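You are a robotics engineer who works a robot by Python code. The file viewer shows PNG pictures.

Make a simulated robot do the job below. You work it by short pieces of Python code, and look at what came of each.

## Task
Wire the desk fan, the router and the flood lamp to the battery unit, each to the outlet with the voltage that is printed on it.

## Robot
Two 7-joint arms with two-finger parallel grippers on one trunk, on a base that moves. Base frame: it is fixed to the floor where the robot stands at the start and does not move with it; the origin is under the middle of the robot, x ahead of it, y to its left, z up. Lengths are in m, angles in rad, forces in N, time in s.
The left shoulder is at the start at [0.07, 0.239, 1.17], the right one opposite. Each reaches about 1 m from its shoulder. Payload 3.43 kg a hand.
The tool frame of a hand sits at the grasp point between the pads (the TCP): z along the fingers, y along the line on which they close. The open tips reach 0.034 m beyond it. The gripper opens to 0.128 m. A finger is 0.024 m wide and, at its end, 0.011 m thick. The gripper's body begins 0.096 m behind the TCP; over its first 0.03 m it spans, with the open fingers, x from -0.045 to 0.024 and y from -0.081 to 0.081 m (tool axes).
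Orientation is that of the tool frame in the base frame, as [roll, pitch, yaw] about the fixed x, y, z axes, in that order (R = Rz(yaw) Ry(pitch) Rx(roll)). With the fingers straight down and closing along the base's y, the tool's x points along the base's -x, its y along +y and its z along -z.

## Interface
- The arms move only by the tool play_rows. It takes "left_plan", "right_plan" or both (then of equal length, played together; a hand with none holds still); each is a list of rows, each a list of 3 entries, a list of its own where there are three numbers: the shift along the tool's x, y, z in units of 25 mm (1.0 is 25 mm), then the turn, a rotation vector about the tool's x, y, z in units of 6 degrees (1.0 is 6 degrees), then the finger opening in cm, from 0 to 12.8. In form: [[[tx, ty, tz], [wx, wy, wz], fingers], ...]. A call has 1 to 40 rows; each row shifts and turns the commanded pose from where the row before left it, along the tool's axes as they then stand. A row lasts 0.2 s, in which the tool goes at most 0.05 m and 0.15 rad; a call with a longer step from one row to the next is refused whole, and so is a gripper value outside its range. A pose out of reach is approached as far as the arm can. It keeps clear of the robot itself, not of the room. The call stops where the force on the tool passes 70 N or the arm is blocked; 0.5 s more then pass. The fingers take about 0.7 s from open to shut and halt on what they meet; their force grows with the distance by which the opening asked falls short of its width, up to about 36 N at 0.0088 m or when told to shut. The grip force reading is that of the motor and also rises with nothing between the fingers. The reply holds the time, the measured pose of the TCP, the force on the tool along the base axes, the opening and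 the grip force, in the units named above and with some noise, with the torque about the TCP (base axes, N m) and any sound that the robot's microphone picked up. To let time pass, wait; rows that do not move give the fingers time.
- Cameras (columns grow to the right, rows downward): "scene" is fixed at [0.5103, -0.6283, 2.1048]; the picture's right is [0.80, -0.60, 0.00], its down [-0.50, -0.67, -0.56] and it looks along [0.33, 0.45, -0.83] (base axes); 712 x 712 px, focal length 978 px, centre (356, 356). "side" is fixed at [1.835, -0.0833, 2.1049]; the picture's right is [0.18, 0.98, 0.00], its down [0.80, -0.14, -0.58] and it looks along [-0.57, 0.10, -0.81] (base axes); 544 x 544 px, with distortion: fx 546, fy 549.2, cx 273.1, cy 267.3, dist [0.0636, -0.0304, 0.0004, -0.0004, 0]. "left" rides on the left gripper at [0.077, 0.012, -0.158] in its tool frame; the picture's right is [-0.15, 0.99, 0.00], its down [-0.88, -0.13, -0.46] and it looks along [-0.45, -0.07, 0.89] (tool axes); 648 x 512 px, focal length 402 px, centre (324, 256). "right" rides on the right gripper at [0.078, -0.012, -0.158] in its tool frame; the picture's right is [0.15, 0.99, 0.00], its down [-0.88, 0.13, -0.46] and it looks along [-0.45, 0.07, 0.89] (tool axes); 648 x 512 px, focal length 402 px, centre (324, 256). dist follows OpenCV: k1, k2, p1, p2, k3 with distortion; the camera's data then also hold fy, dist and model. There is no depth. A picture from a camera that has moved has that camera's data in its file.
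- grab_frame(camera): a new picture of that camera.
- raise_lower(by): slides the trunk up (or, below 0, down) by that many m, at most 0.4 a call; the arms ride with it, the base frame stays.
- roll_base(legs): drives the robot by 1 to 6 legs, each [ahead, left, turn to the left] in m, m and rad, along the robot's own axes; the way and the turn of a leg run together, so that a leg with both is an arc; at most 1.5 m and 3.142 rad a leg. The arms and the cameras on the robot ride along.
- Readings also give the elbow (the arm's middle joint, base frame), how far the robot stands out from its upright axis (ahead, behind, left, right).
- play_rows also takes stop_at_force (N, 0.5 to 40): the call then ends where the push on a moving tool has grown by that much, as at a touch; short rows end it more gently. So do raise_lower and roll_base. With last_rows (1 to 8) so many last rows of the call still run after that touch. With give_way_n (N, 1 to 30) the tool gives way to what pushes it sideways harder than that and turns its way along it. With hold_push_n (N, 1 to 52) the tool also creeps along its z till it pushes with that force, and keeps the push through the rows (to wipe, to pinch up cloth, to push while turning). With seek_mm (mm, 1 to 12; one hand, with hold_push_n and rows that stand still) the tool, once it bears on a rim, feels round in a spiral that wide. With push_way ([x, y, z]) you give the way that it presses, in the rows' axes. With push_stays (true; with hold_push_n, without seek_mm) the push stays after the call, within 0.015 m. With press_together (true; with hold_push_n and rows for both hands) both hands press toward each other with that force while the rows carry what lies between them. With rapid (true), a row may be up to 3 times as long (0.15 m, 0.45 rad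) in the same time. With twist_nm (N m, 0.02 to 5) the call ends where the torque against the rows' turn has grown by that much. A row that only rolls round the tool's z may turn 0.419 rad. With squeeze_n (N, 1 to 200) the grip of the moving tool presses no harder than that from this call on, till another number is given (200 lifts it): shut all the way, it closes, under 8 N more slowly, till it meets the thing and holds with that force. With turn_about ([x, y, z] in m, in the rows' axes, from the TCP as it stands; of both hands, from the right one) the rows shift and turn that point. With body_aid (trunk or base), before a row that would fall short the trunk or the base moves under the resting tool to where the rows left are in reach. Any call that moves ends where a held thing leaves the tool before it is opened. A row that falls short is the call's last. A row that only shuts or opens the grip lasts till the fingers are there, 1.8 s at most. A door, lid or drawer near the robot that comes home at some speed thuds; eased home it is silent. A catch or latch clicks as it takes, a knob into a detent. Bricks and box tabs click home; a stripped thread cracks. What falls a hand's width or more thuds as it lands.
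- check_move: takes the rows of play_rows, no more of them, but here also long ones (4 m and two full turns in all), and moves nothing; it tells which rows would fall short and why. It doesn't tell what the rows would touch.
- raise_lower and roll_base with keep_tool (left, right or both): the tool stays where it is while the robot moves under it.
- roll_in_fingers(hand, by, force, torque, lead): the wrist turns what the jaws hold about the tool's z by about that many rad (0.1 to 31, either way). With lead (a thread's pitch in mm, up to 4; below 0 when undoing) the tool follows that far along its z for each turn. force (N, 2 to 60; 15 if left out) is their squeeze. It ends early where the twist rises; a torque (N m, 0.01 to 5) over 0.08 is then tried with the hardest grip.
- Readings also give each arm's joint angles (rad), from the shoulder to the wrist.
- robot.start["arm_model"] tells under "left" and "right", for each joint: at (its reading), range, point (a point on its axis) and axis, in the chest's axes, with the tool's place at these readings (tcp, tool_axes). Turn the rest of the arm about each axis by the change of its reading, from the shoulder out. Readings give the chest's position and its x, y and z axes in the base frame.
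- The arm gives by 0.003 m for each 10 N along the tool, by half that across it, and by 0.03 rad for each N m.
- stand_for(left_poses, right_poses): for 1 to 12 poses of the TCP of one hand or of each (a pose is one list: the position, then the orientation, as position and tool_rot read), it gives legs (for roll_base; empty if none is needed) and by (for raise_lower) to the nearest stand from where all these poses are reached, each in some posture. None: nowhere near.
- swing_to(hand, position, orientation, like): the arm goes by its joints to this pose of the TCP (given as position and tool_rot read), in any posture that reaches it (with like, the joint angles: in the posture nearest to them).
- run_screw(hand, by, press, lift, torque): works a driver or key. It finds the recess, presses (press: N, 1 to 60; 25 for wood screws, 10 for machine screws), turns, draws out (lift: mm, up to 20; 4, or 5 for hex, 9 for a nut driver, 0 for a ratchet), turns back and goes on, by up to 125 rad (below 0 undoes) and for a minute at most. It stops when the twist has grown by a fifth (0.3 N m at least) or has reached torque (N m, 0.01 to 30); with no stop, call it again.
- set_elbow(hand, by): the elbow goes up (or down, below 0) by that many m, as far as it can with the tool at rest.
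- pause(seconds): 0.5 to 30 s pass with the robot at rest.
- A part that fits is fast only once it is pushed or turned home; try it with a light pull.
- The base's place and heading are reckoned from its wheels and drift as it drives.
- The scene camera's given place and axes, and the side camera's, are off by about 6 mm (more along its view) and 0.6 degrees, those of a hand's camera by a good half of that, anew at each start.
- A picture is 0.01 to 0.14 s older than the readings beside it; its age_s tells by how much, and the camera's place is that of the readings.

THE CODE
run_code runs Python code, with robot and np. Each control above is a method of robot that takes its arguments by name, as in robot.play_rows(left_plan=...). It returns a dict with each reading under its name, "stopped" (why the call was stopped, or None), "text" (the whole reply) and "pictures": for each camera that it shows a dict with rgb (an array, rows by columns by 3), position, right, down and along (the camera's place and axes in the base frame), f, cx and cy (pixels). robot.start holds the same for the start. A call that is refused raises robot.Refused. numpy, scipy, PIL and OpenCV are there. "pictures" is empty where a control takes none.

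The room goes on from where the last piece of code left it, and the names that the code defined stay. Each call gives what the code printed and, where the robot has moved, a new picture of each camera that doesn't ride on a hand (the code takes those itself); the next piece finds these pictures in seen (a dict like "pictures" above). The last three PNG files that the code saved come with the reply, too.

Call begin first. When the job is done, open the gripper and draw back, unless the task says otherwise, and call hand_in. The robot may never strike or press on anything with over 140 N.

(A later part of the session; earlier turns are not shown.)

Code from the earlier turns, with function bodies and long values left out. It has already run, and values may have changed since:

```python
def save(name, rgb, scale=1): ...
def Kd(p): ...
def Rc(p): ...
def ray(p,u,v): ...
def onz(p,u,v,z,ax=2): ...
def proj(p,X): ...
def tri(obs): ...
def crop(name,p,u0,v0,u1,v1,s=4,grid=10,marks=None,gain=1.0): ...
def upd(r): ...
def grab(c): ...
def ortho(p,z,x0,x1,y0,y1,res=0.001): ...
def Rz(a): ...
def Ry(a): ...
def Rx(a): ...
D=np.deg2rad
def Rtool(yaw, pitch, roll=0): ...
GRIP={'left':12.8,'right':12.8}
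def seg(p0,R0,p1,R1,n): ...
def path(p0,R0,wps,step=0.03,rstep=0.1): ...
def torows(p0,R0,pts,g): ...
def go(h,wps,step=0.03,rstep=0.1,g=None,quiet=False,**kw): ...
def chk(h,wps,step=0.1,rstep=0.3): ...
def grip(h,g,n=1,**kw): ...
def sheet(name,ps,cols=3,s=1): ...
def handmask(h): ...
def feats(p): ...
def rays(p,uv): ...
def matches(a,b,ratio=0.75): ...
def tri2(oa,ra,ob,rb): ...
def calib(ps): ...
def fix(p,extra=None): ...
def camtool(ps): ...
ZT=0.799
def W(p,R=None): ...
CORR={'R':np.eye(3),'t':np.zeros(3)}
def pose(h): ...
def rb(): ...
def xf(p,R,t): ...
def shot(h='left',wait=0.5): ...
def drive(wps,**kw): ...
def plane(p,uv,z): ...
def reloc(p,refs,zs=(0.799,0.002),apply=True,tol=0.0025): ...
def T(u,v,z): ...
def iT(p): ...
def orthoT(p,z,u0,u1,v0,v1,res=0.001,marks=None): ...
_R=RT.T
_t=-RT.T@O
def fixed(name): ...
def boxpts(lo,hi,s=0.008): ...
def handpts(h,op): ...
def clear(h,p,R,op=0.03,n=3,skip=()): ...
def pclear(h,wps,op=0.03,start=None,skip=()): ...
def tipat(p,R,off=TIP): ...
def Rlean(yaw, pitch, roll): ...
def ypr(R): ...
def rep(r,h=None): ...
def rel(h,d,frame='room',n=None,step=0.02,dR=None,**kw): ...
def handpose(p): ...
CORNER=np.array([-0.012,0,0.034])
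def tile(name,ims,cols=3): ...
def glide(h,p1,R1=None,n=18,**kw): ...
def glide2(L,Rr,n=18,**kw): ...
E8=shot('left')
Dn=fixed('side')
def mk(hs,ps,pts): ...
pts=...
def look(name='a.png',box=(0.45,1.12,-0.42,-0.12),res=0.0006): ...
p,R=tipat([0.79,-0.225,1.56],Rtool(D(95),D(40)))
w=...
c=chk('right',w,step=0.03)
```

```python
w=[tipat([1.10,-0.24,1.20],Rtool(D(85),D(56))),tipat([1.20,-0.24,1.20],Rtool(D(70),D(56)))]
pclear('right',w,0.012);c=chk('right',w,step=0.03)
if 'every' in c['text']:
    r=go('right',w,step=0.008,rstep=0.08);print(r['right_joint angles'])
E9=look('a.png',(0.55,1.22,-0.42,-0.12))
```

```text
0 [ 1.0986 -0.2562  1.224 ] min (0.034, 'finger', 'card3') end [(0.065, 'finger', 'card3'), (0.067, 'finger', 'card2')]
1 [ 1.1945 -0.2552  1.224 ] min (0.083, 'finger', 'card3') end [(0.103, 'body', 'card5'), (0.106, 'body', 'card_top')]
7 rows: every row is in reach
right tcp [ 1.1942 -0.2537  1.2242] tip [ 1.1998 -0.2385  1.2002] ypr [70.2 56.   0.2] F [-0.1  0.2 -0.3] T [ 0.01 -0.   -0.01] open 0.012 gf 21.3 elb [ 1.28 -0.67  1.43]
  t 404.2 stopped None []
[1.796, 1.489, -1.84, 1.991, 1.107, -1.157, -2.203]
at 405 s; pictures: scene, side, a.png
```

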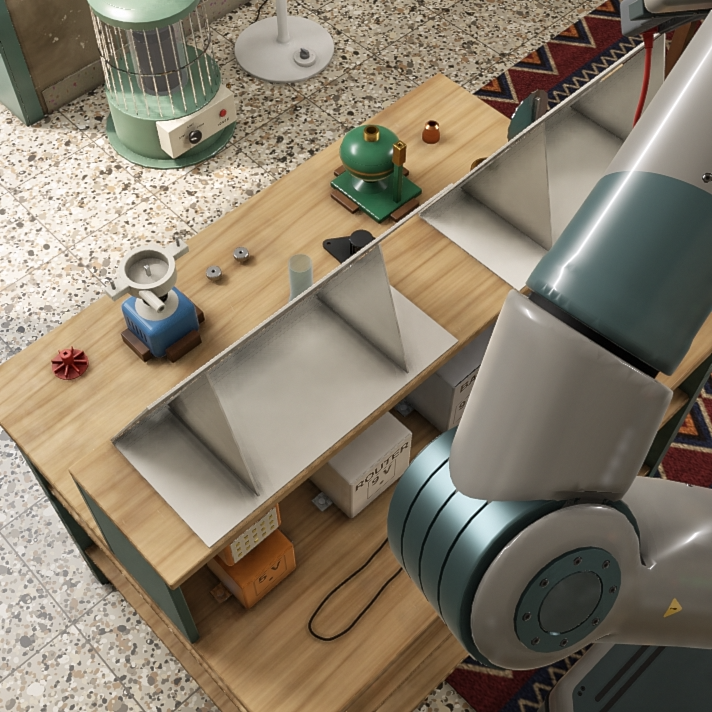

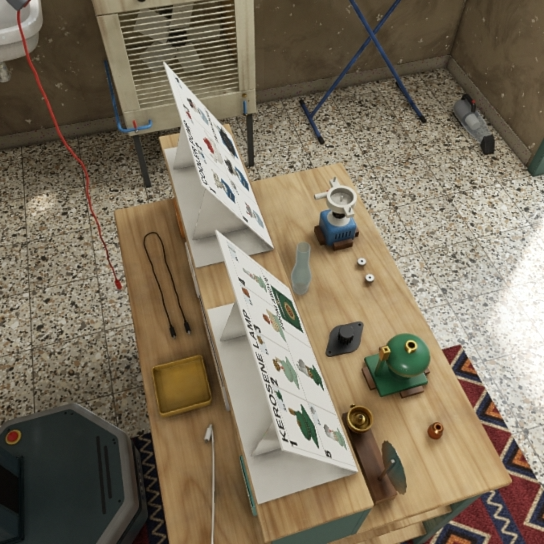

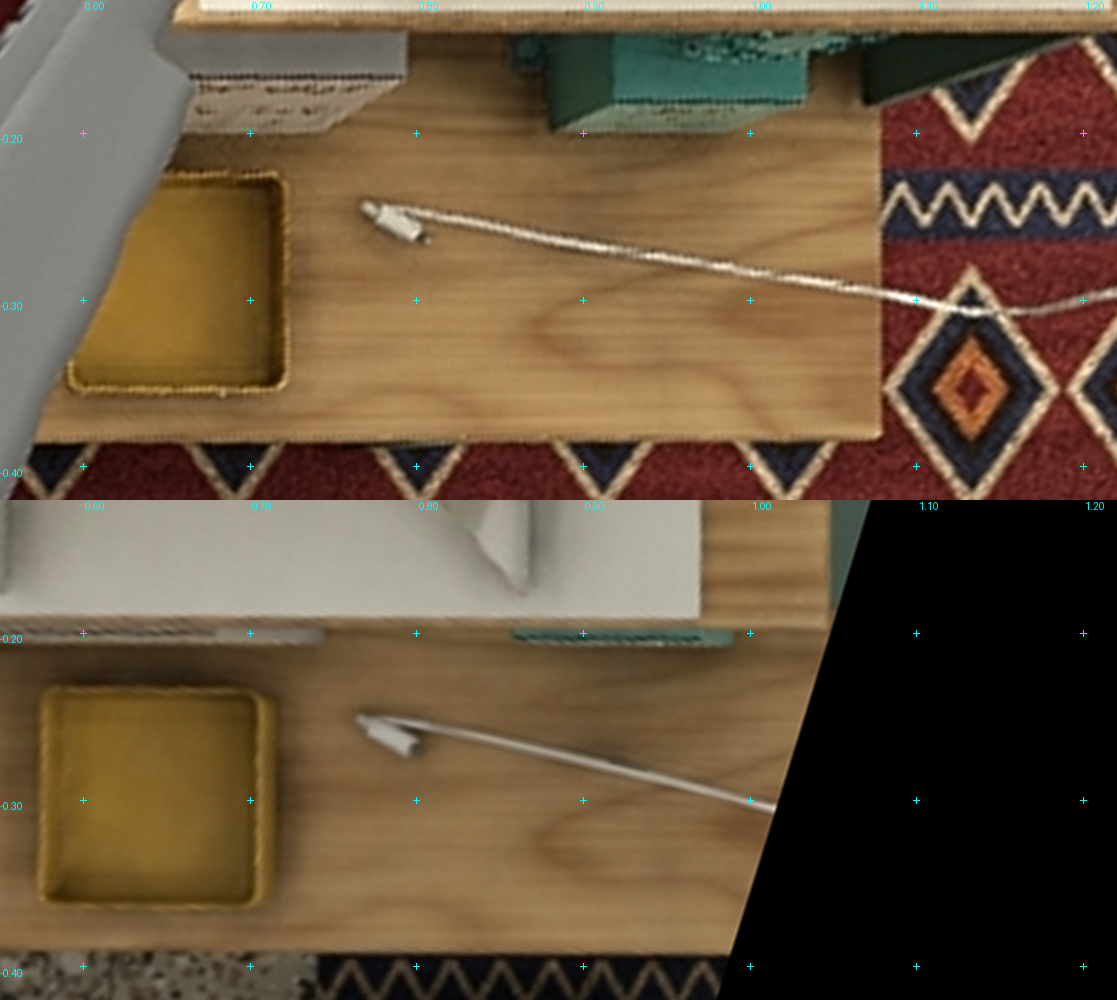

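```python
w=[tipat([1.08,-0.235,1.28],Rtool(D(90),D(55))),tipat([0.93,-0.225,1.42],Rtool(D(95),D(45))),tipat([0.80,-0.22,1.51],Rtool(D(95),D(40))),tipat([0.775,-0.215,1.535],Rtool(D(95),D(40)))]
c=chk('right',w,step=0.03)
go('right',w,step=0.012,rstep=0.08)
upd(robot.pause(seconds=1.5))
go('right',[tipat([0.775,-0.215,1.552],Rtool(D(95),D(40)))],step=0.003)
upd(robot.pause(seconds=3))
E9=look('a.png')
```

```text
20 rows: every row is in reach
right tcp [ 0.7792 -0.2349  1.5526] tip [ 0.7773 -0.2127  1.534 ] ypr [94.8 39.8 -0.1] F [-0.  -0.1 -0.4] T [-0.01  0.02 -0.01] open 0.012 gf 20.9 elb [ 1.12 -0.47  1.64]
  t 416.1 stopped None []
right tcp [ 0.7769 -0.2373  1.5696] tip [ 0.775  -0.2152  1.551 ] ypr [95.1 40.   0.3] F [-0.1  0.1 -0.1] T [ 0.02 -0.    0.01] open 0.012 gf 21.3 elb [ 1.11 -0.48  1.65]
  t 419.8 stopped None []
at 425 s; pictures: scene, side, a.png
```

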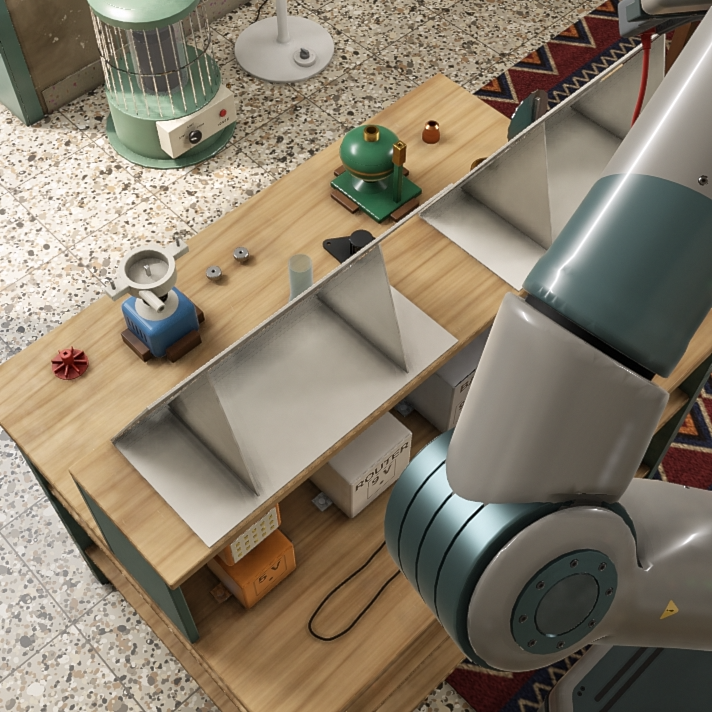

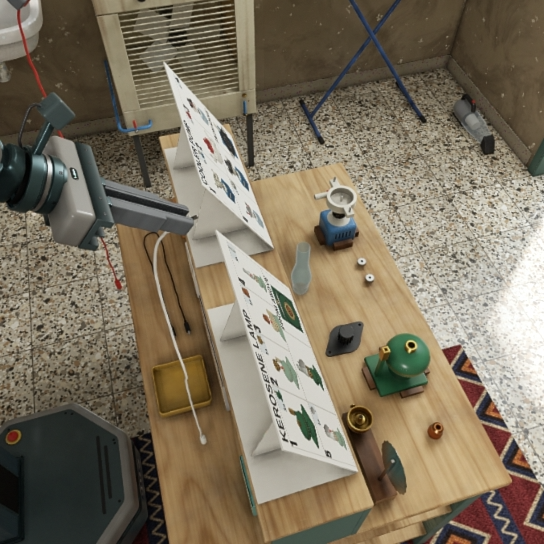

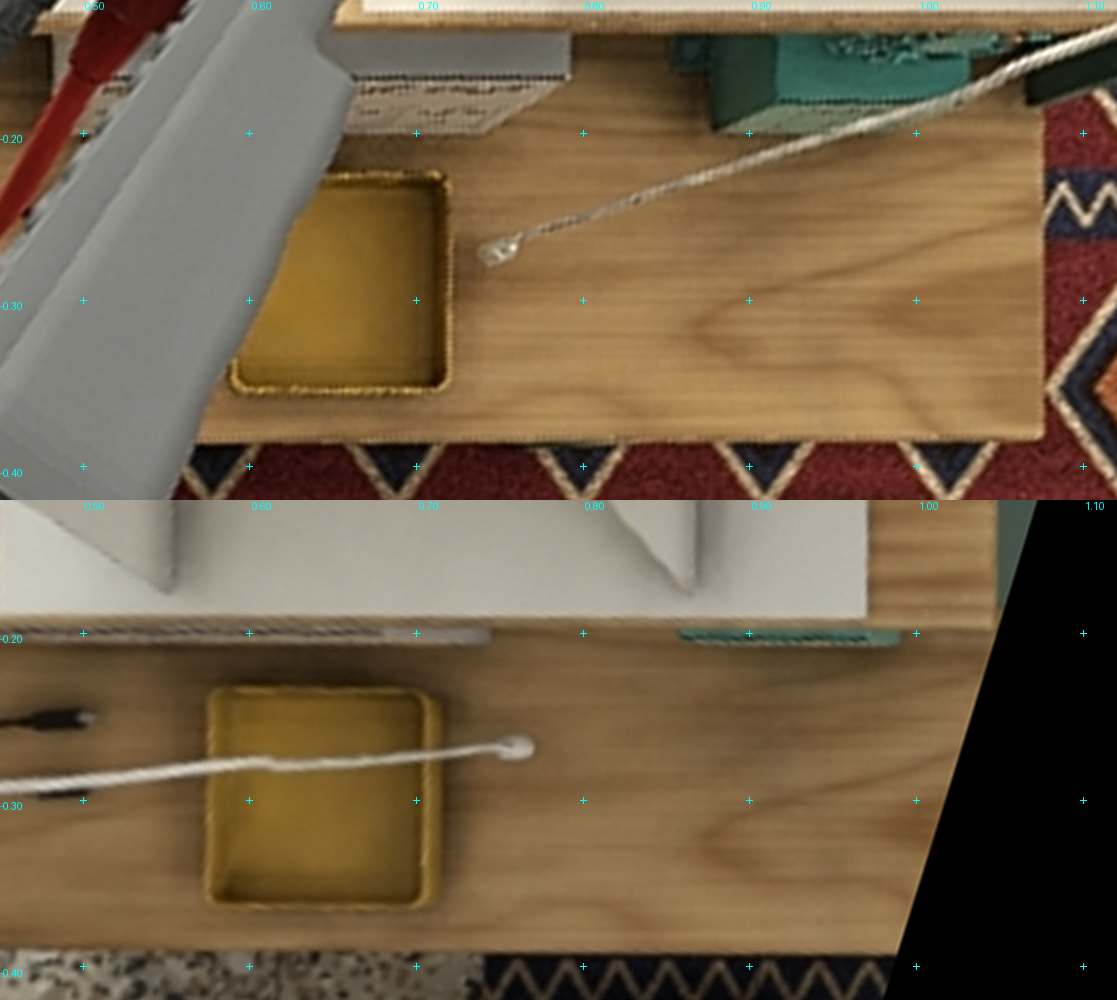

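```python
Rl=Rtool(D(95),D(40))
go('right',[tipat([0.85,-0.218,1.533],Rl),tipat([0.92,-0.222,1.505],Rl),tipat([0.97,-0.225,1.45],Rtool(D(97),D(45)))],step=0.008)
E9=look('a.png')
```

```text
right tcp [ 0.9702 -0.2445  1.47  ] tip [ 0.9676 -0.2241  1.4495] ypr [97.  44.8 -0.3] F [ 0.   0.1 -0.7] T [ 0.02 -0.03  0.  ] open 0.012 gf 21.4 elb [ 1.24 -0.58  1.52]
  t 435.5 stopped None []
at 436 s; pictures: scene, side, a.png
```

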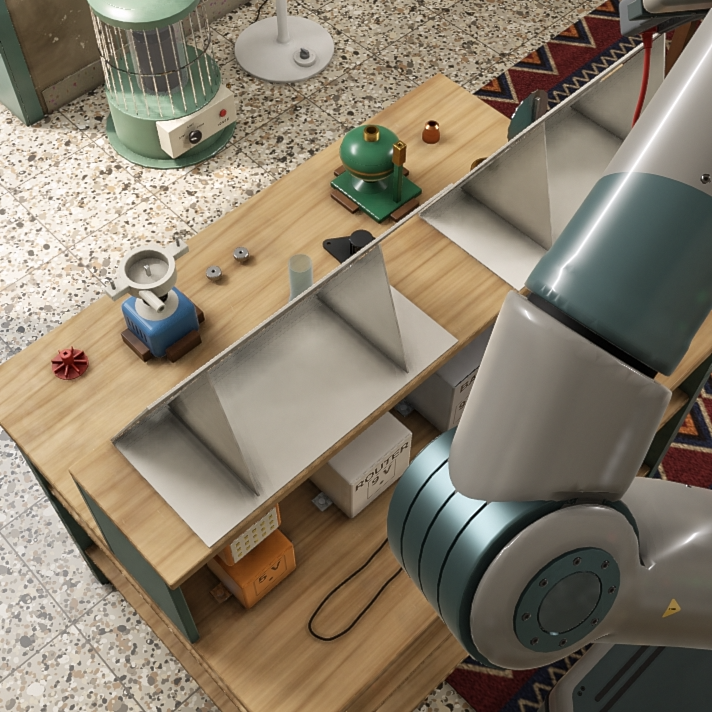

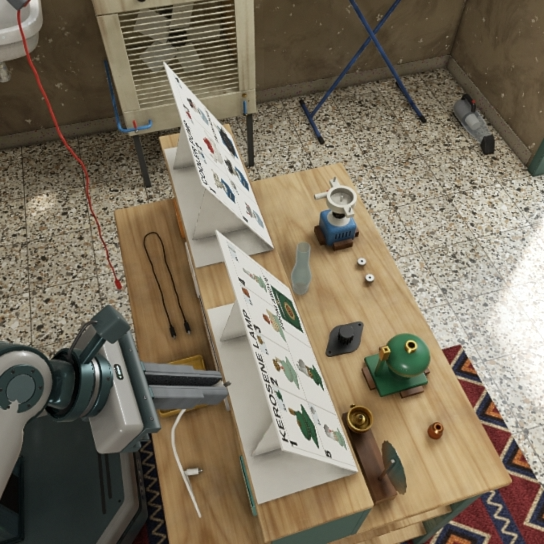

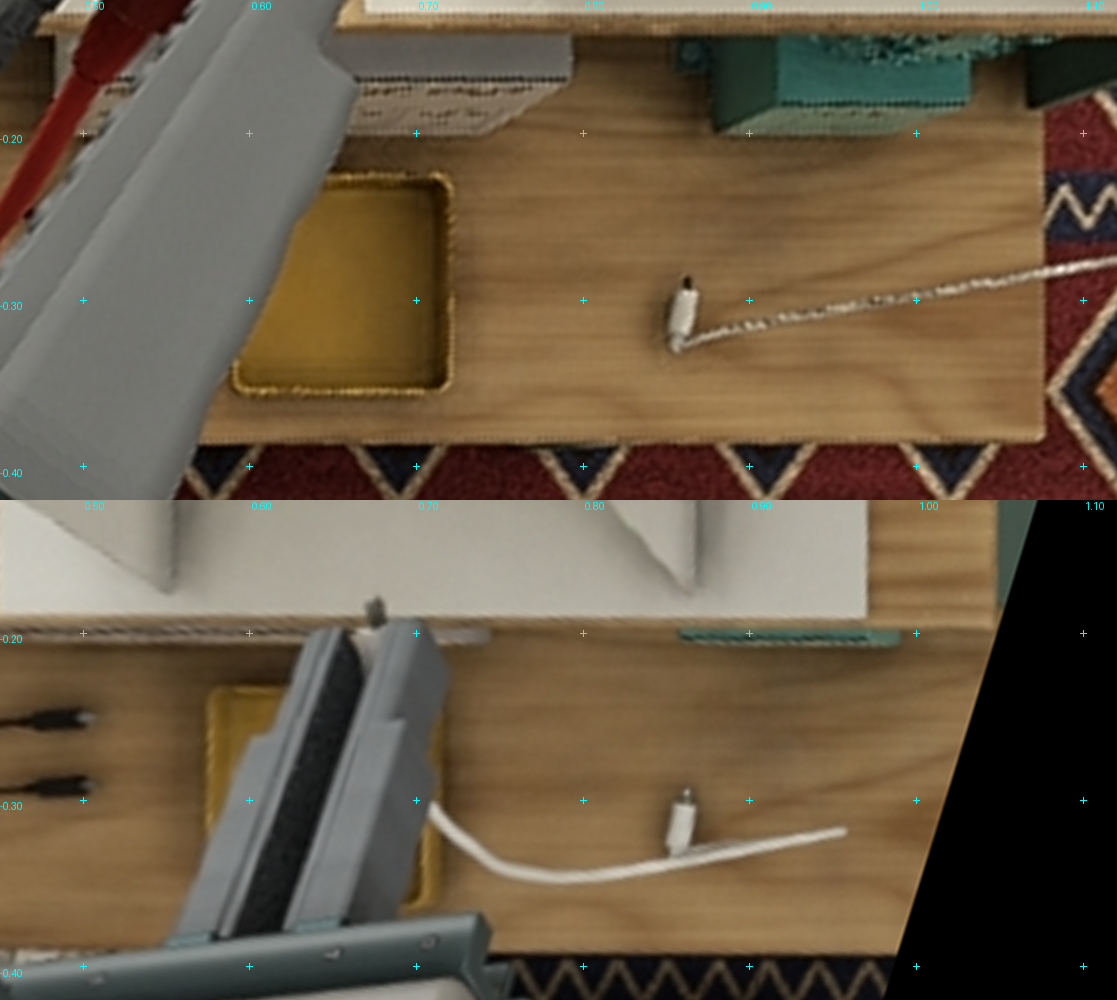

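```python
w=[tipat([1.02,-0.225,1.37],Rtool(D(98),D(50))),tipat([1.04,-0.228,1.28],Rtool(D(100),D(54))),tipat([1.02,-0.228,1.19],Rtool(D(108),D(54)))]
pclear('right',w,0.012);c=chk('right',w,step=0.03)
if 'every' in c['text']:
    r=go('right',w,step=0.01,rstep=0.08);print(r['right_joint angles'])
E9=look('a.png',(0.55,1.22,-0.42,-0.12))
```

```text
0 [ 1.0226 -0.2435  1.3922] min (0.049, 'finger', 'card5') end [(0.049, 'finger', 'card5'), (0.06, 'finger', 'card_top')]
1 [ 1.043  -0.2448  1.3035] min (0.024, 'finger', 'card5') end [(0.027, 'finger', 'card5'), (0.027, 'finger', 'card4')]
2 [ 1.0253 -0.2442  1.2135] min (0.021, 'finger', 'card3') end [(0.021, 'finger', 'card3'), (0.022, 'finger', 'card2')]
12 rows: every row is in reach
right tcp [ 1.0245 -0.2478  1.2146] tip [ 1.0193 -0.2316  1.1911] ypr [108.1  54.    0.1] F [-0.6 -0.1  0.2] T [-0.03 -0.03  0.01] open 0.012 gf 21.5 elb [ 1.27 -0.63  1.43]
  t 442.8 stopped None []
[1.772, 1.388, -1.862, 2.147, 1.25, -0.925, -2.599]
at 443 s; pictures: scene, side, a.png
```

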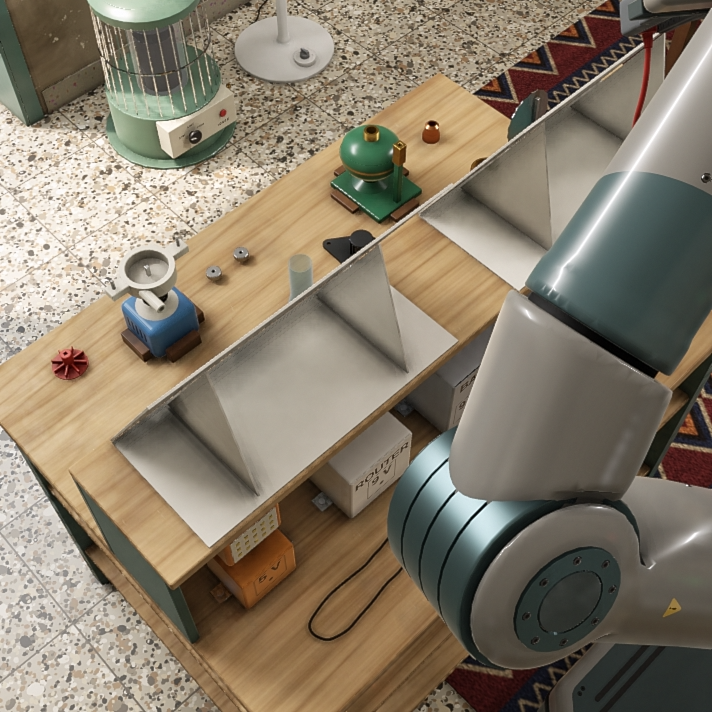

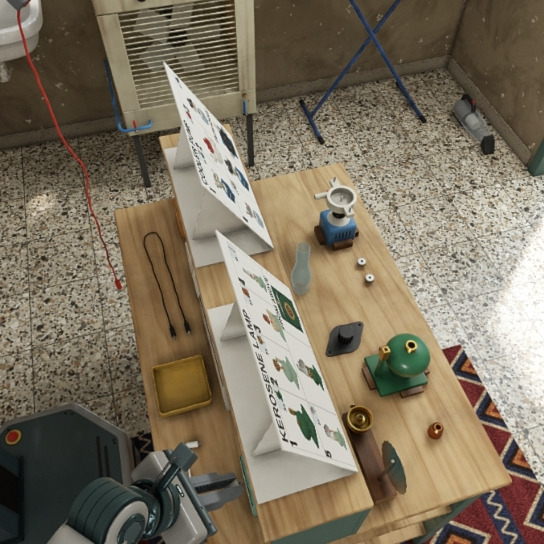

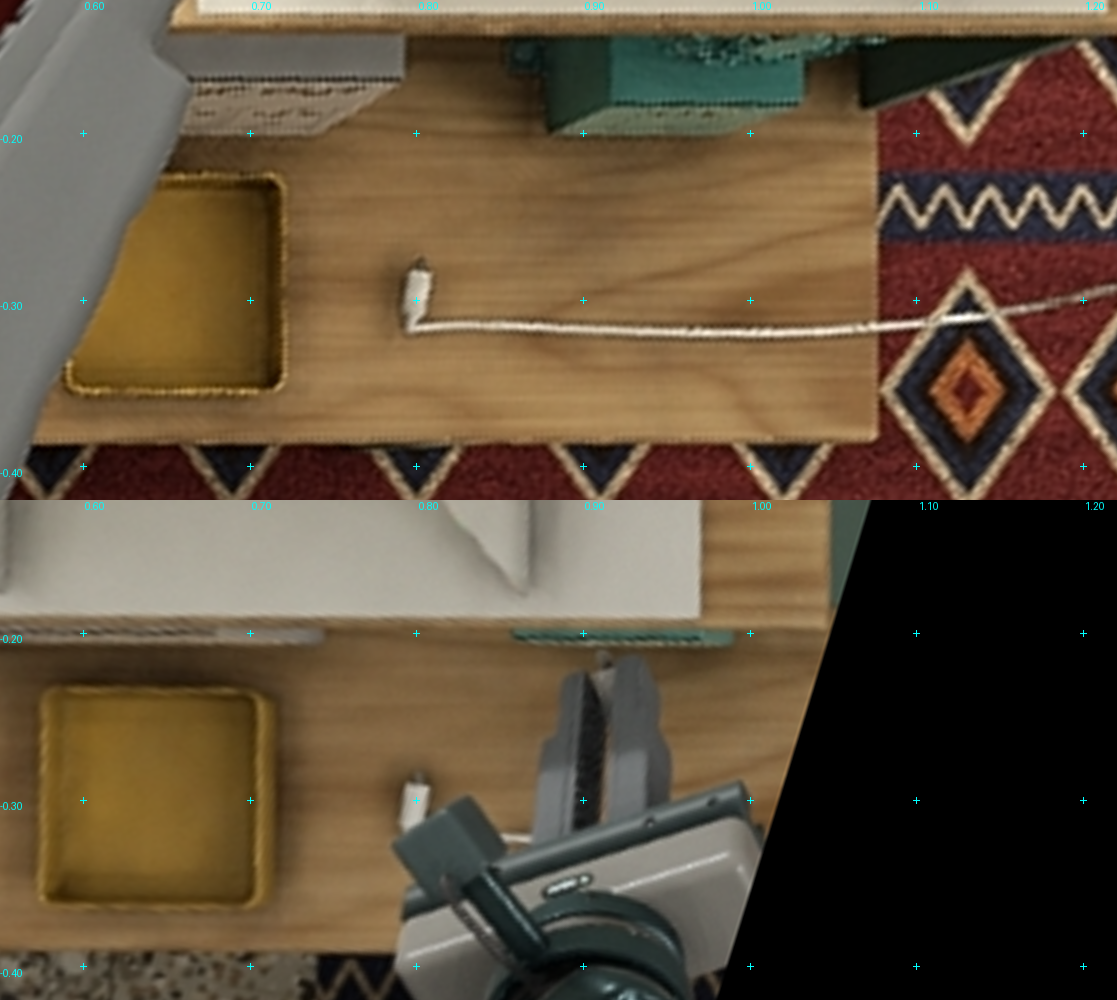

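```python
w=[tipat([0.94,-0.24,1.11],Rtool(D(125),D(52))),tipat([0.86,-0.25,1.01],Rtool(D(140),D(50))),tipat([0.80,-0.25,0.93],Rtool(D(145),D(50)))]
pclear('right',w,0.012);c=chk('right',w,step=0.03)
if 'every' in c['text']:
    r=go('right',w,step=0.01,rstep=0.08);print(r['right_joint angles'])
E9=look('a.png',(0.55,1.22,-0.42,-0.12))
Q=shot('right');save('b.png',Q['rgb'],2)
```

```text
0 [ 0.9502 -0.2546  1.1329] min (0.025, 'finger', 'card2') end [(0.03, 'finger', 'card1'), (0.037, 'finger', 'card0')]
1 [ 0.8743 -0.262   1.0322] min (0.026, 'finger', 'shelf') end [(0.031, 'finger', 'shelf'), (0.037, 'finger', 'fan')]
2 [ 0.8153 -0.2607  0.9522] min (0.019, 'body', 'shelf') end [(0.019, 'body', 'shelf'), (0.029, 'body', 'card0')]
13 rows: every row is in reach
right tcp [ 0.8162 -0.2636  0.9523] tip [ 0.8009 -0.2529  0.9301] ypr [145.1  50.   -0. ] F [ 0.1 -0.3 -0.8] T [ 0.01 -0.01  0.03] open 0.012 gf 21.4 elb [ 1.18 -0.47  1.32]
  t 451.4 stopped None []
[1.237, 0.932, -2.002, 1.904, 0.763, -0.34, -2.683]
at 452 s; pictures: scene, side, a.png, b.png
```

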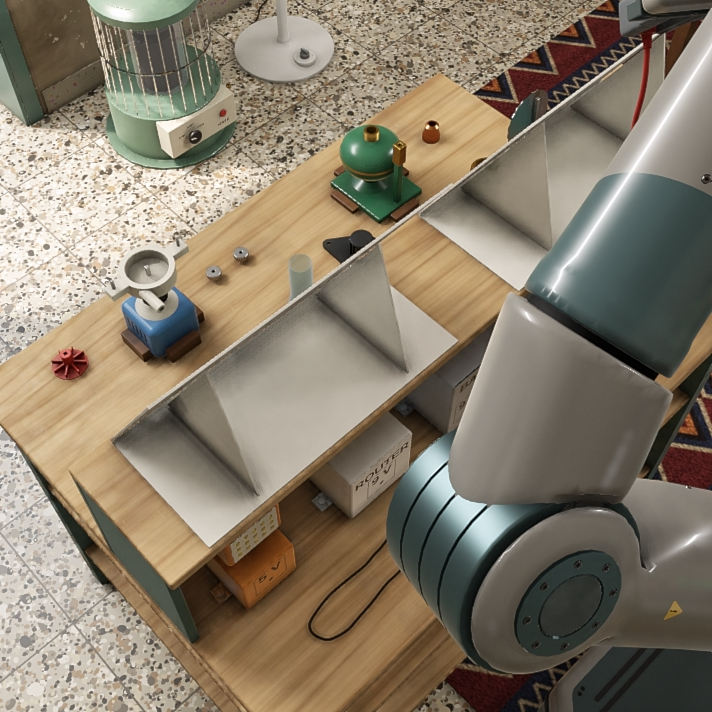

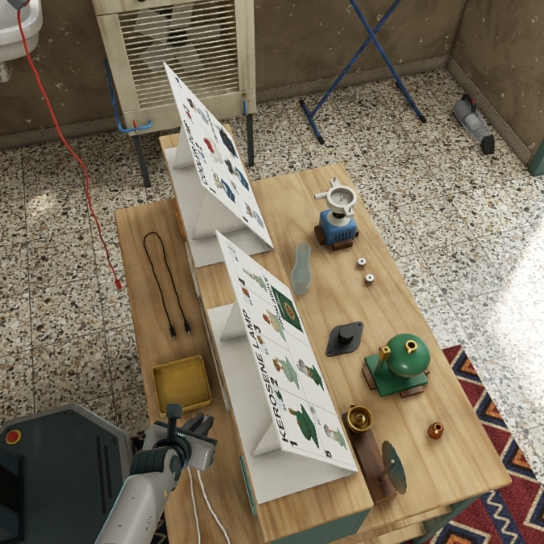

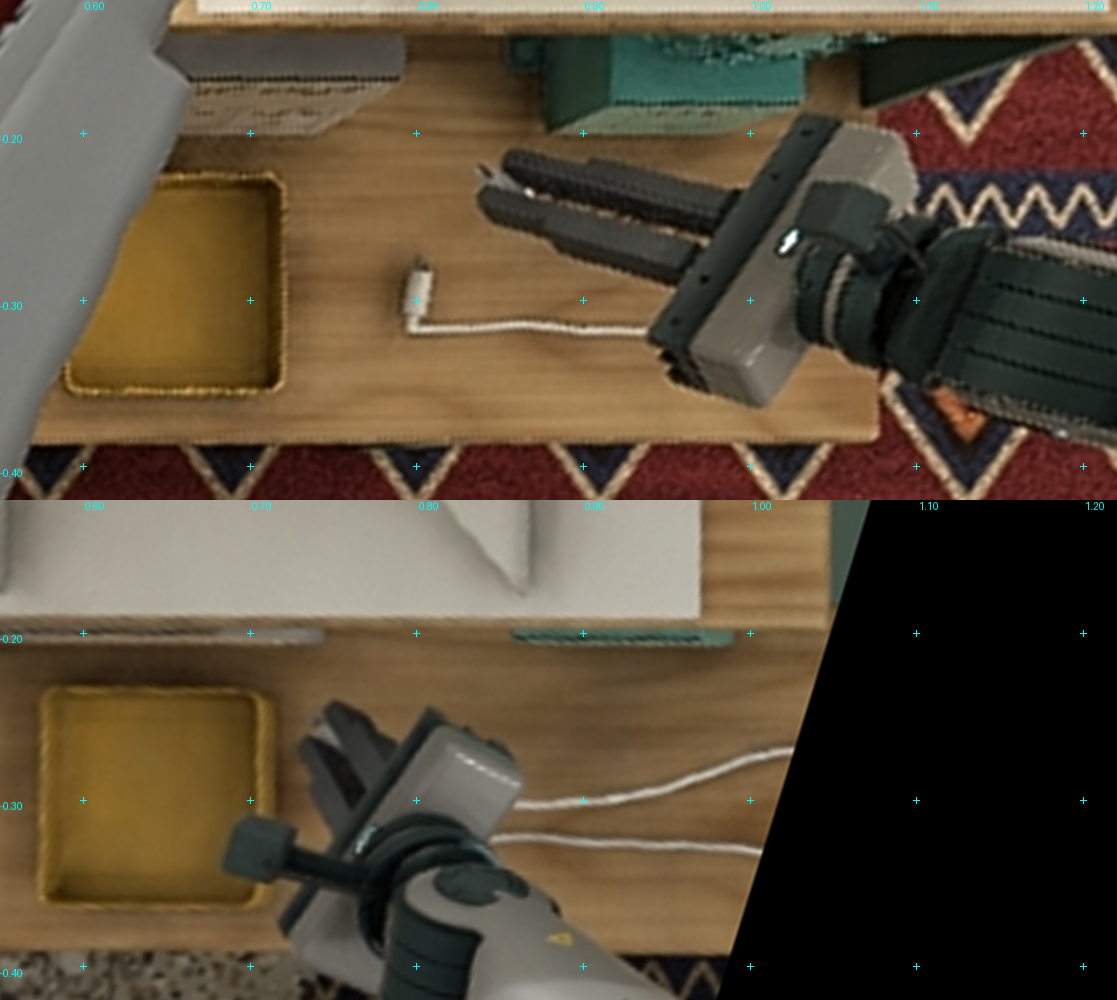

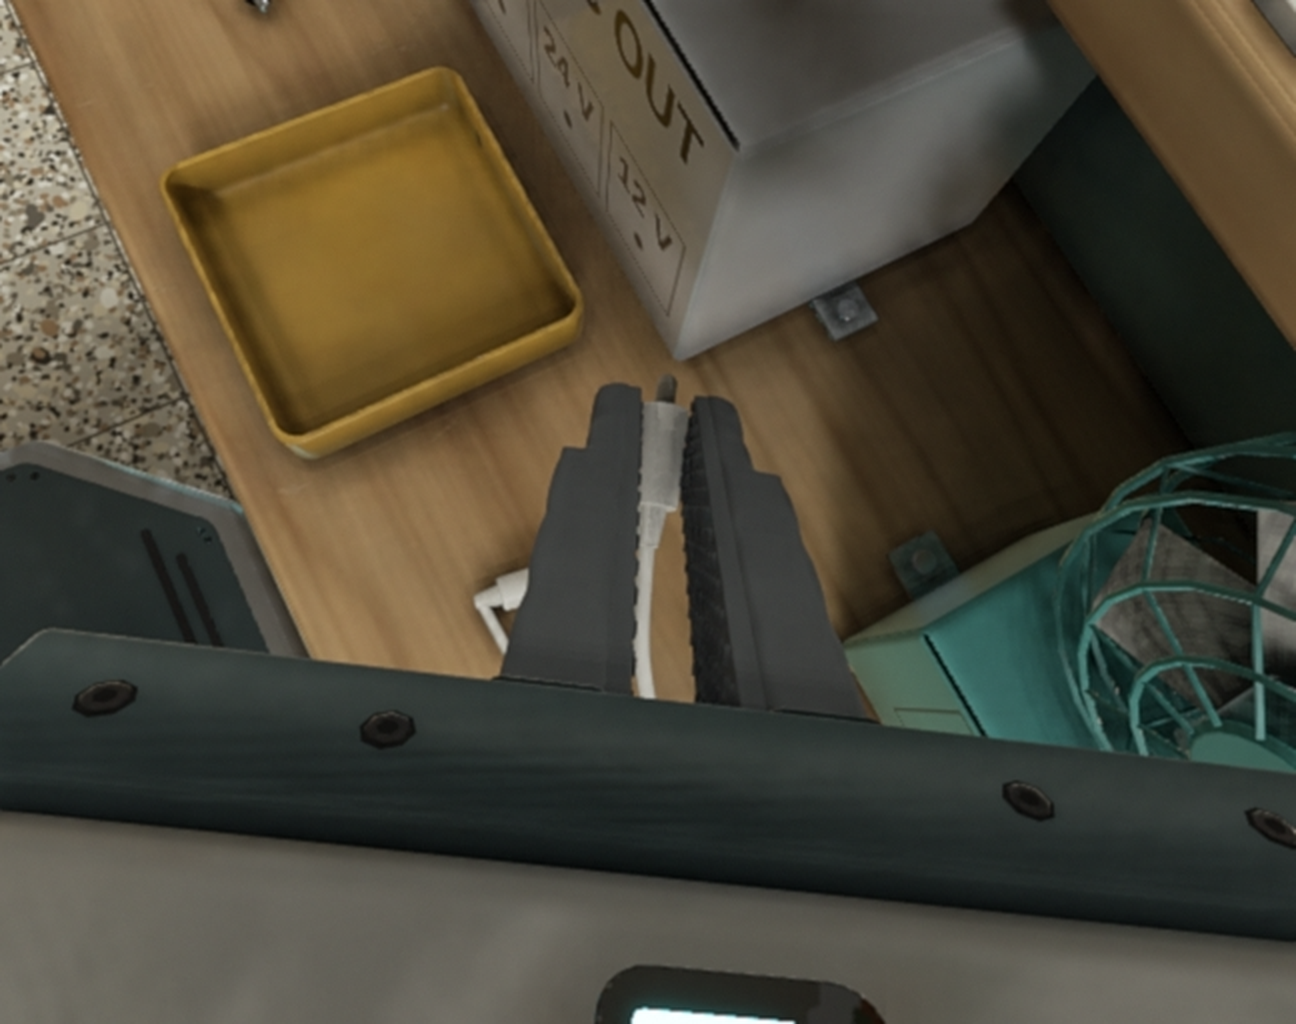

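```python
Qa=Q
w=[tipat([0.84,-0.27,0.89],Rtool(D(120),D(42))),tipat([0.87,-0.275,0.86],Rtool(D(100),D(30)))]
pclear('right',w,0.012);c=chk('right',w,step=0.03)
if 'every' in c['text']:
    r=go('right',w,step=0.01,rstep=0.08);print(r['right_joint angles'])
E9=look('a.png',(0.55,1.22,-0.42,-0.12))
Qb=shot('right');save('b.png',Qb['rgb'],2)
```

```text
0 [ 0.8508 -0.2887  0.9094] min (0.04, 'body', 'shelf') end [(0.057, 'finger', 'fan'), (0.101, 'finger', 'battery')]
1 [ 0.8744 -0.2997  0.8745] min (0.058, 'finger', 'fan') end [(0.067, 'finger', 'fan'), (0.125, 'finger', 'battery')]
5 rows: every row is in reach
right tcp [ 0.8766 -0.2984  0.8747] tip [ 0.8721 -0.2737  0.8602] ypr [100.2  30.   -0.4] F [ 1.  -0.  -0.2] T [-0.01  0.    0.02] open 0.012 gf 21.9 elb [ 1.16 -0.67  1.13]
  t 455.6 stopped None []
[0.183, 0.867, -1.105, 1.901, -0.595, -0.75, -1.602]
at 457 s; pictures: scene, side, a.png, b.png
```

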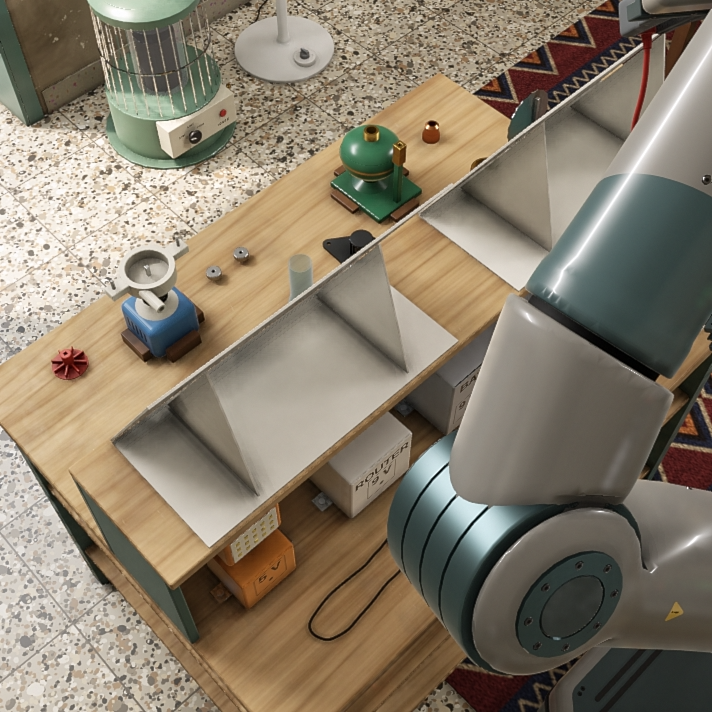

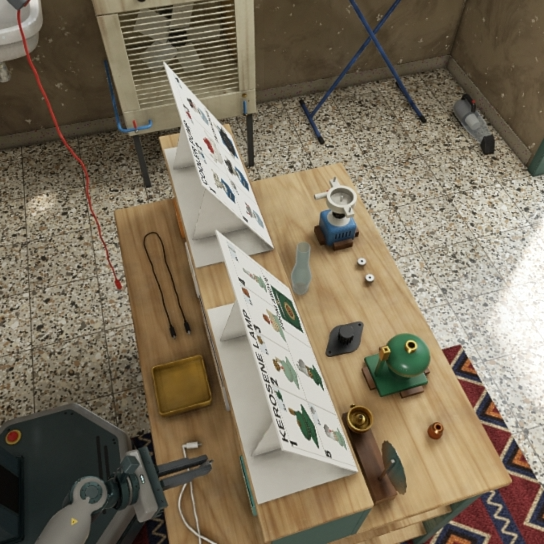

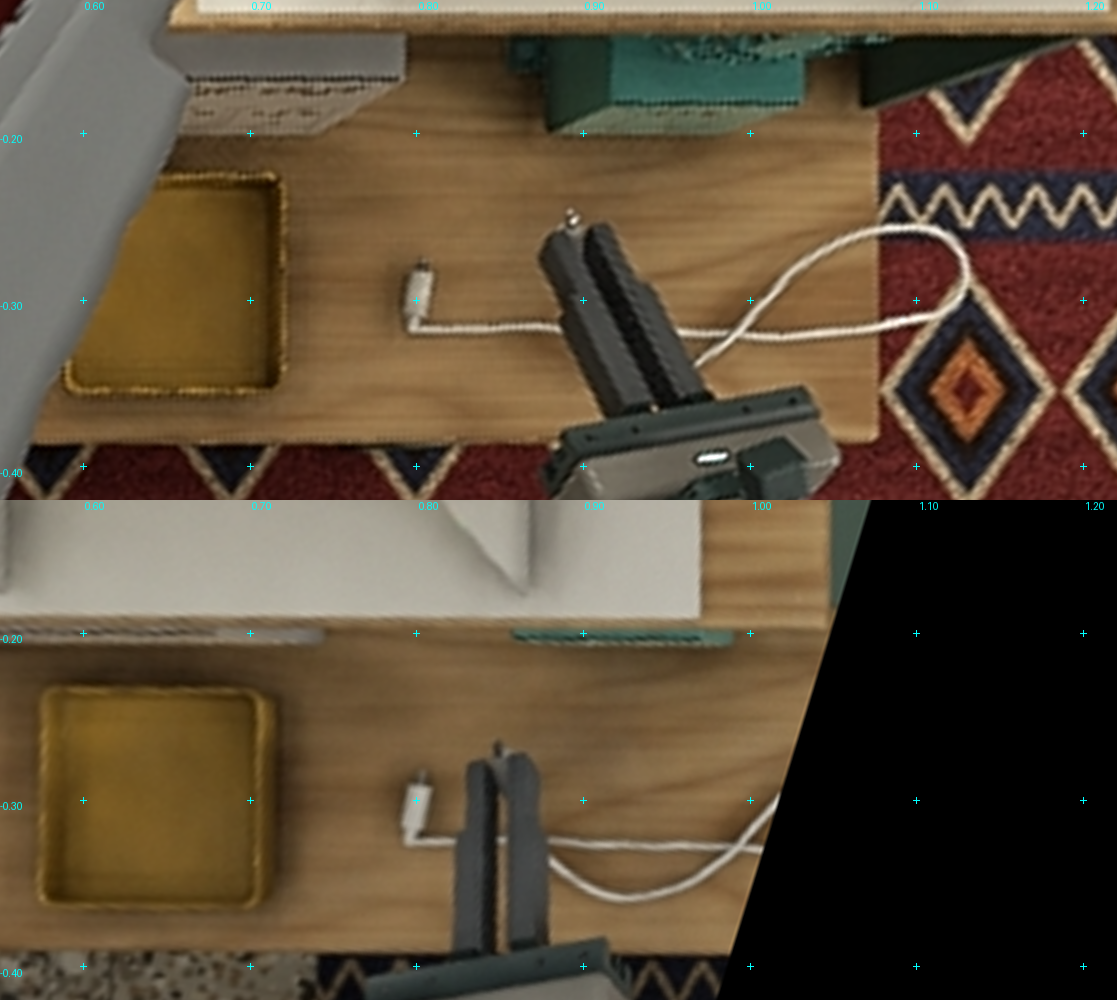

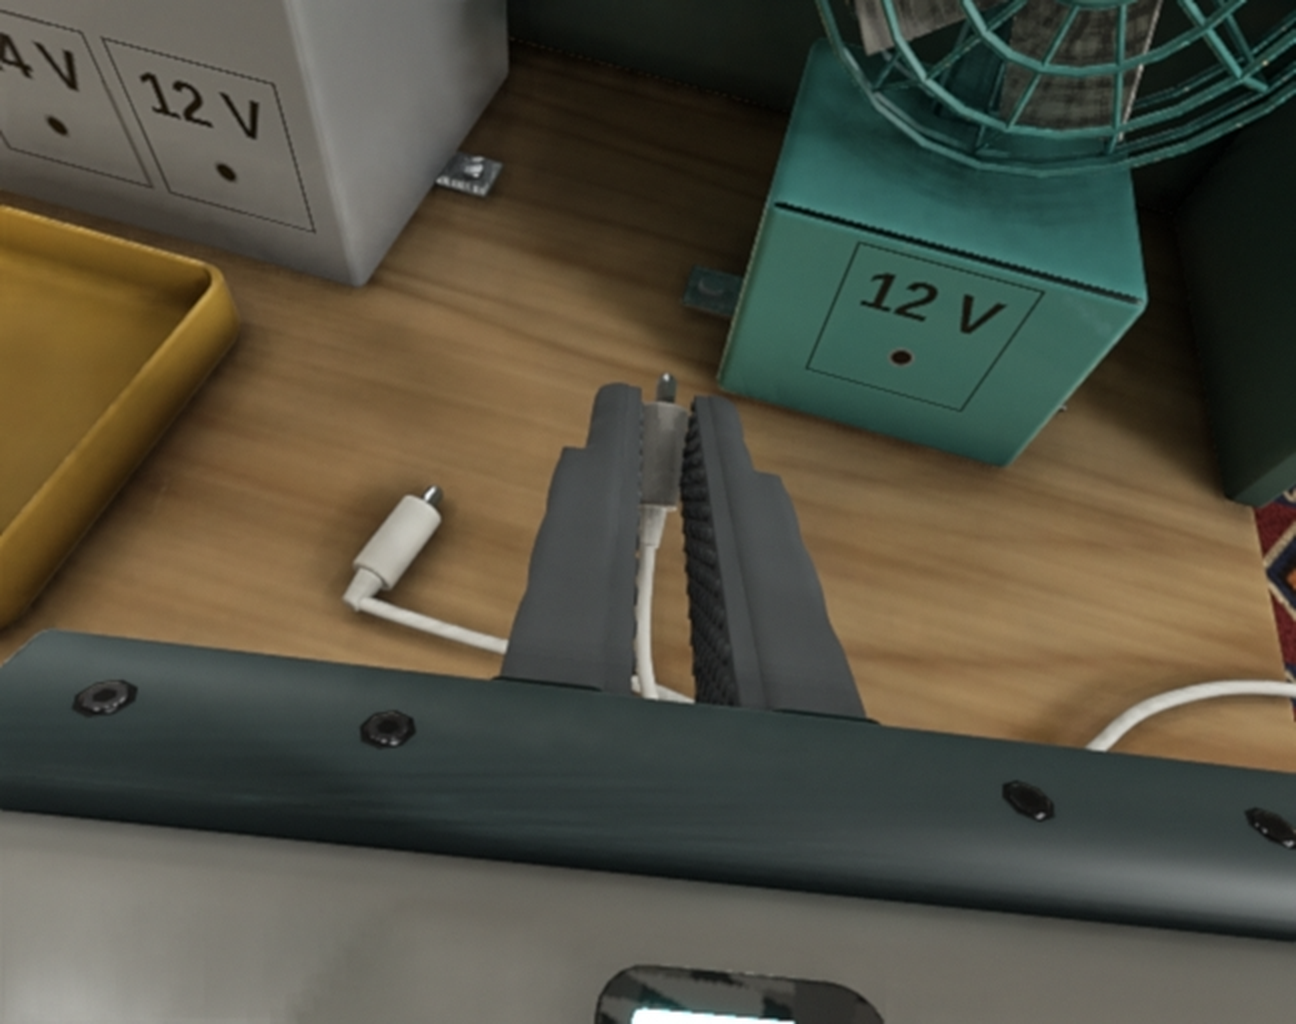

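```python
def blob(p,u,v,r=7):
    g=np.asarray(p['rgb']).astype(float).sum(2); u0,v0=int(round(u)),int(round(v))
    w=g[v0-r:v0+r+1,u0-r:u0+r+1]; bg=np.median(np.r_[w[0],w[-1],w[:,0],w[:,-1]]); lo=w.min()
    m=np.clip((bg-w)/(bg-lo)-0.25,0,0.45); Y,X=np.mgrid[-r:r+1,-r:r+1]
    return np.array([u0+(m*X).sum()/m.sum(),v0+(m*Y).sum()/m.sum()])
def px(x,y,s=2): return ((x+0.5)/s-0.5,(y+0.5)/s-0.5)
a=blob(Qa,*px(638,240));b=blob(Qb,*px(226,172));print(a,b,'12V',tri([(Qa,*a),(Qb,*b)]))
a=blob(Qa,*px(568,117));b=blob(Qb,*px(57,126));print(a,b,'24V',tri([(Qa,*a),(Qb,*b)]))
print('battery corner',tri([(Qa,*px(682,360)),(Qb,*px(358,286))]),onz(Qb,*px(358,286),ZT))
print('tray corner top',tri([(Qa,*px(578,303)),(Qb,*px(218,270))]))
print('fan corners',onz(Qb,*px(721,385),ZT),onz(Qb,*px(1005,464),ZT))
f=blob(Qb,*px(901,357));print(f,[onz(Qb,*f,v,1) for v in(-0.196,-0.2)])
crop('a.png',Qb,295,170,375,290,10,10)
```

```text
[316.8591 121.3452] [112.7133  85.803 ] 12V (array([ 0.7054, -0.2027,  0.8378]), array([0.0007, 0.0007]))
[284.3971  58.5642] [28.212 62.57 ] 24V (array([ 0.6419, -0.1993,  0.8339]), array([0.0003, 0.0003]))
battery corner (array([ 0.742 , -0.1961,  0.7965]), array([0.0007, 0.0007])) [ 0.7429 -0.1987  0.799 ]
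tray corner top (array([ 0.7116, -0.2295,  0.8207]), array([0.0014, 0.0014]))
fan corners [ 0.8819 -0.1956  0.799 ] [ 0.9885 -0.1939  0.799 ]
[450.1438 178.3176] [array([ 0.935 , -0.196 ,  0.8355]), array([ 0.934 , -0.2   ,  0.8391])]
at 457 s; pictures: a.png
```

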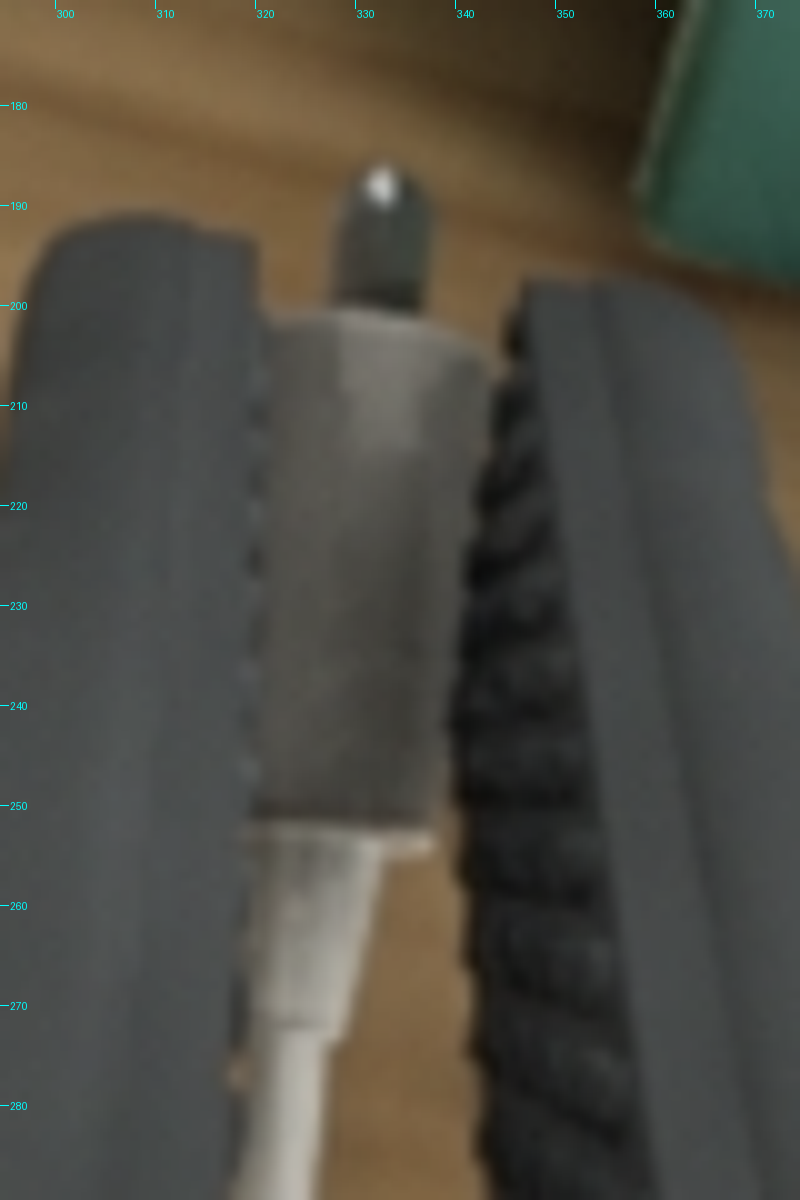

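```python
def touch(h,back=0.0008,dist=0.02):
    r=rel(h,[0,0,-dist],step=0.002,stop_at_force=3,quiet=True) if False else None
    p,R=pose(h); rows=torows(p,R,path(p,R,[(p+[0,0,-dist],R)],0.002),GRIP[h])
    r=upd(robot.play_rows(**{h+'_plan':rows},stop_at_force=3))
    p,R=pose(h); print('touch',bool(r['stopped']),'corner',p+R@CORNER,'F',(CORR['R']@r[h+'_ft_force']).round(1))
    if back: rel(h,[0,0,back],quiet=True)
    return r
def repitch(h,yaw,p1,d=np.zeros(3),n=4,**kw):
    p,R=pose(h);c=p+R@CORNER;y0,p0,_=ypr(R)
    yaw=y0 if yaw is None else yaw
    w=[tipat(c+np.array(d)*i/n,Rtool(D(y0+((yaw-y0+180)%360-180)*i/n),D(p0+(p1-p0)*i/n)),CORNER) for i in range(1,n+1)]
    return go(h,w,step=0.01,rstep=0.05,**kw)
w=[tipat([0.895,-0.272,0.835],Rtool(D(100),D(54)),CORNER),tipat([0.895,-0.268,0.81],Rtool(D(100),D(54)),CORNER)]
pclear('right',w,0.012);c=chk('right',w,step=0.03)
go('right',w,step=0.008,rstep=0.08)
touch('right',0.0012)
grip('right',1.55)
fw=np.array([np.cos(D(100)),np.sin(D(100)),0])
repitch('right',100,36,-0.003*fw+[0,0,0.0005])
Qc=shot('right');crop('a.png',Qc,240,130,420,330,6,10)
ortho(Qc,ZT+0.006,0.84,0.96,-0.32,-0.21,0.00012).save('b.png')
hp,hR=handpose(Qc);print(hp+hR@CORNER,ypr(hR))
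```

```text
0 [ 0.8968 -0.2821  0.8696] min (0.055, 'finger', 'fan') end [(0.055, 'finger', 'fan'), (0.077, 'cam', 'shelf')]
1 [ 0.8968 -0.2781  0.8446] min (0.051, 'finger', 'fan') end [(0.051, 'finger', 'fan'), (0.073, 'cam', 'shelf')]
3 rows: every row is in reach
right tcp [ 0.8965 -0.2774  0.8437] tip [ 0.8935 -0.2605  0.8203] ypr [99.9 53.7 -0.2] F [ 0.5  0.3 -0.9] T [ 0.    0.01 -0.02] open 0.012 gf 21.4 elb [ 1.17 -0.59  1.17]
  t 459.2 stopped None []
touch True corner [ 0.8952 -0.2688  0.8014] F [-1.  -0.7 -0.4]
right tcp [ 0.8974 -0.28    0.838 ] tip [ 0.8945 -0.2633  0.8145] ypr [100.   54.1   0.2] F [-0.2  0.2  0.2] T [0.   0.01 0.05] open 0.0159 gf 0.0 elb [ 1.16 -0.59  1.16]
  t 462.7 stopped None []
right tcp [ 0.9011 -0.2914  0.8331] tip [ 0.897  -0.2684  0.816 ] ypr [99.9 36.1 -0.3] F [0.2 0.3 0.4] T [-0.02 -0.03  0.02] open 0.0159 gf 0.0 elb [ 1.16 -0.65  1.13]
  t 465.1 stopped None []
[ 0.8954 -0.2733  0.8044] [100.   36.1  -0.3]
at 466 s; pictures: scene, side, a.png, b.png
```

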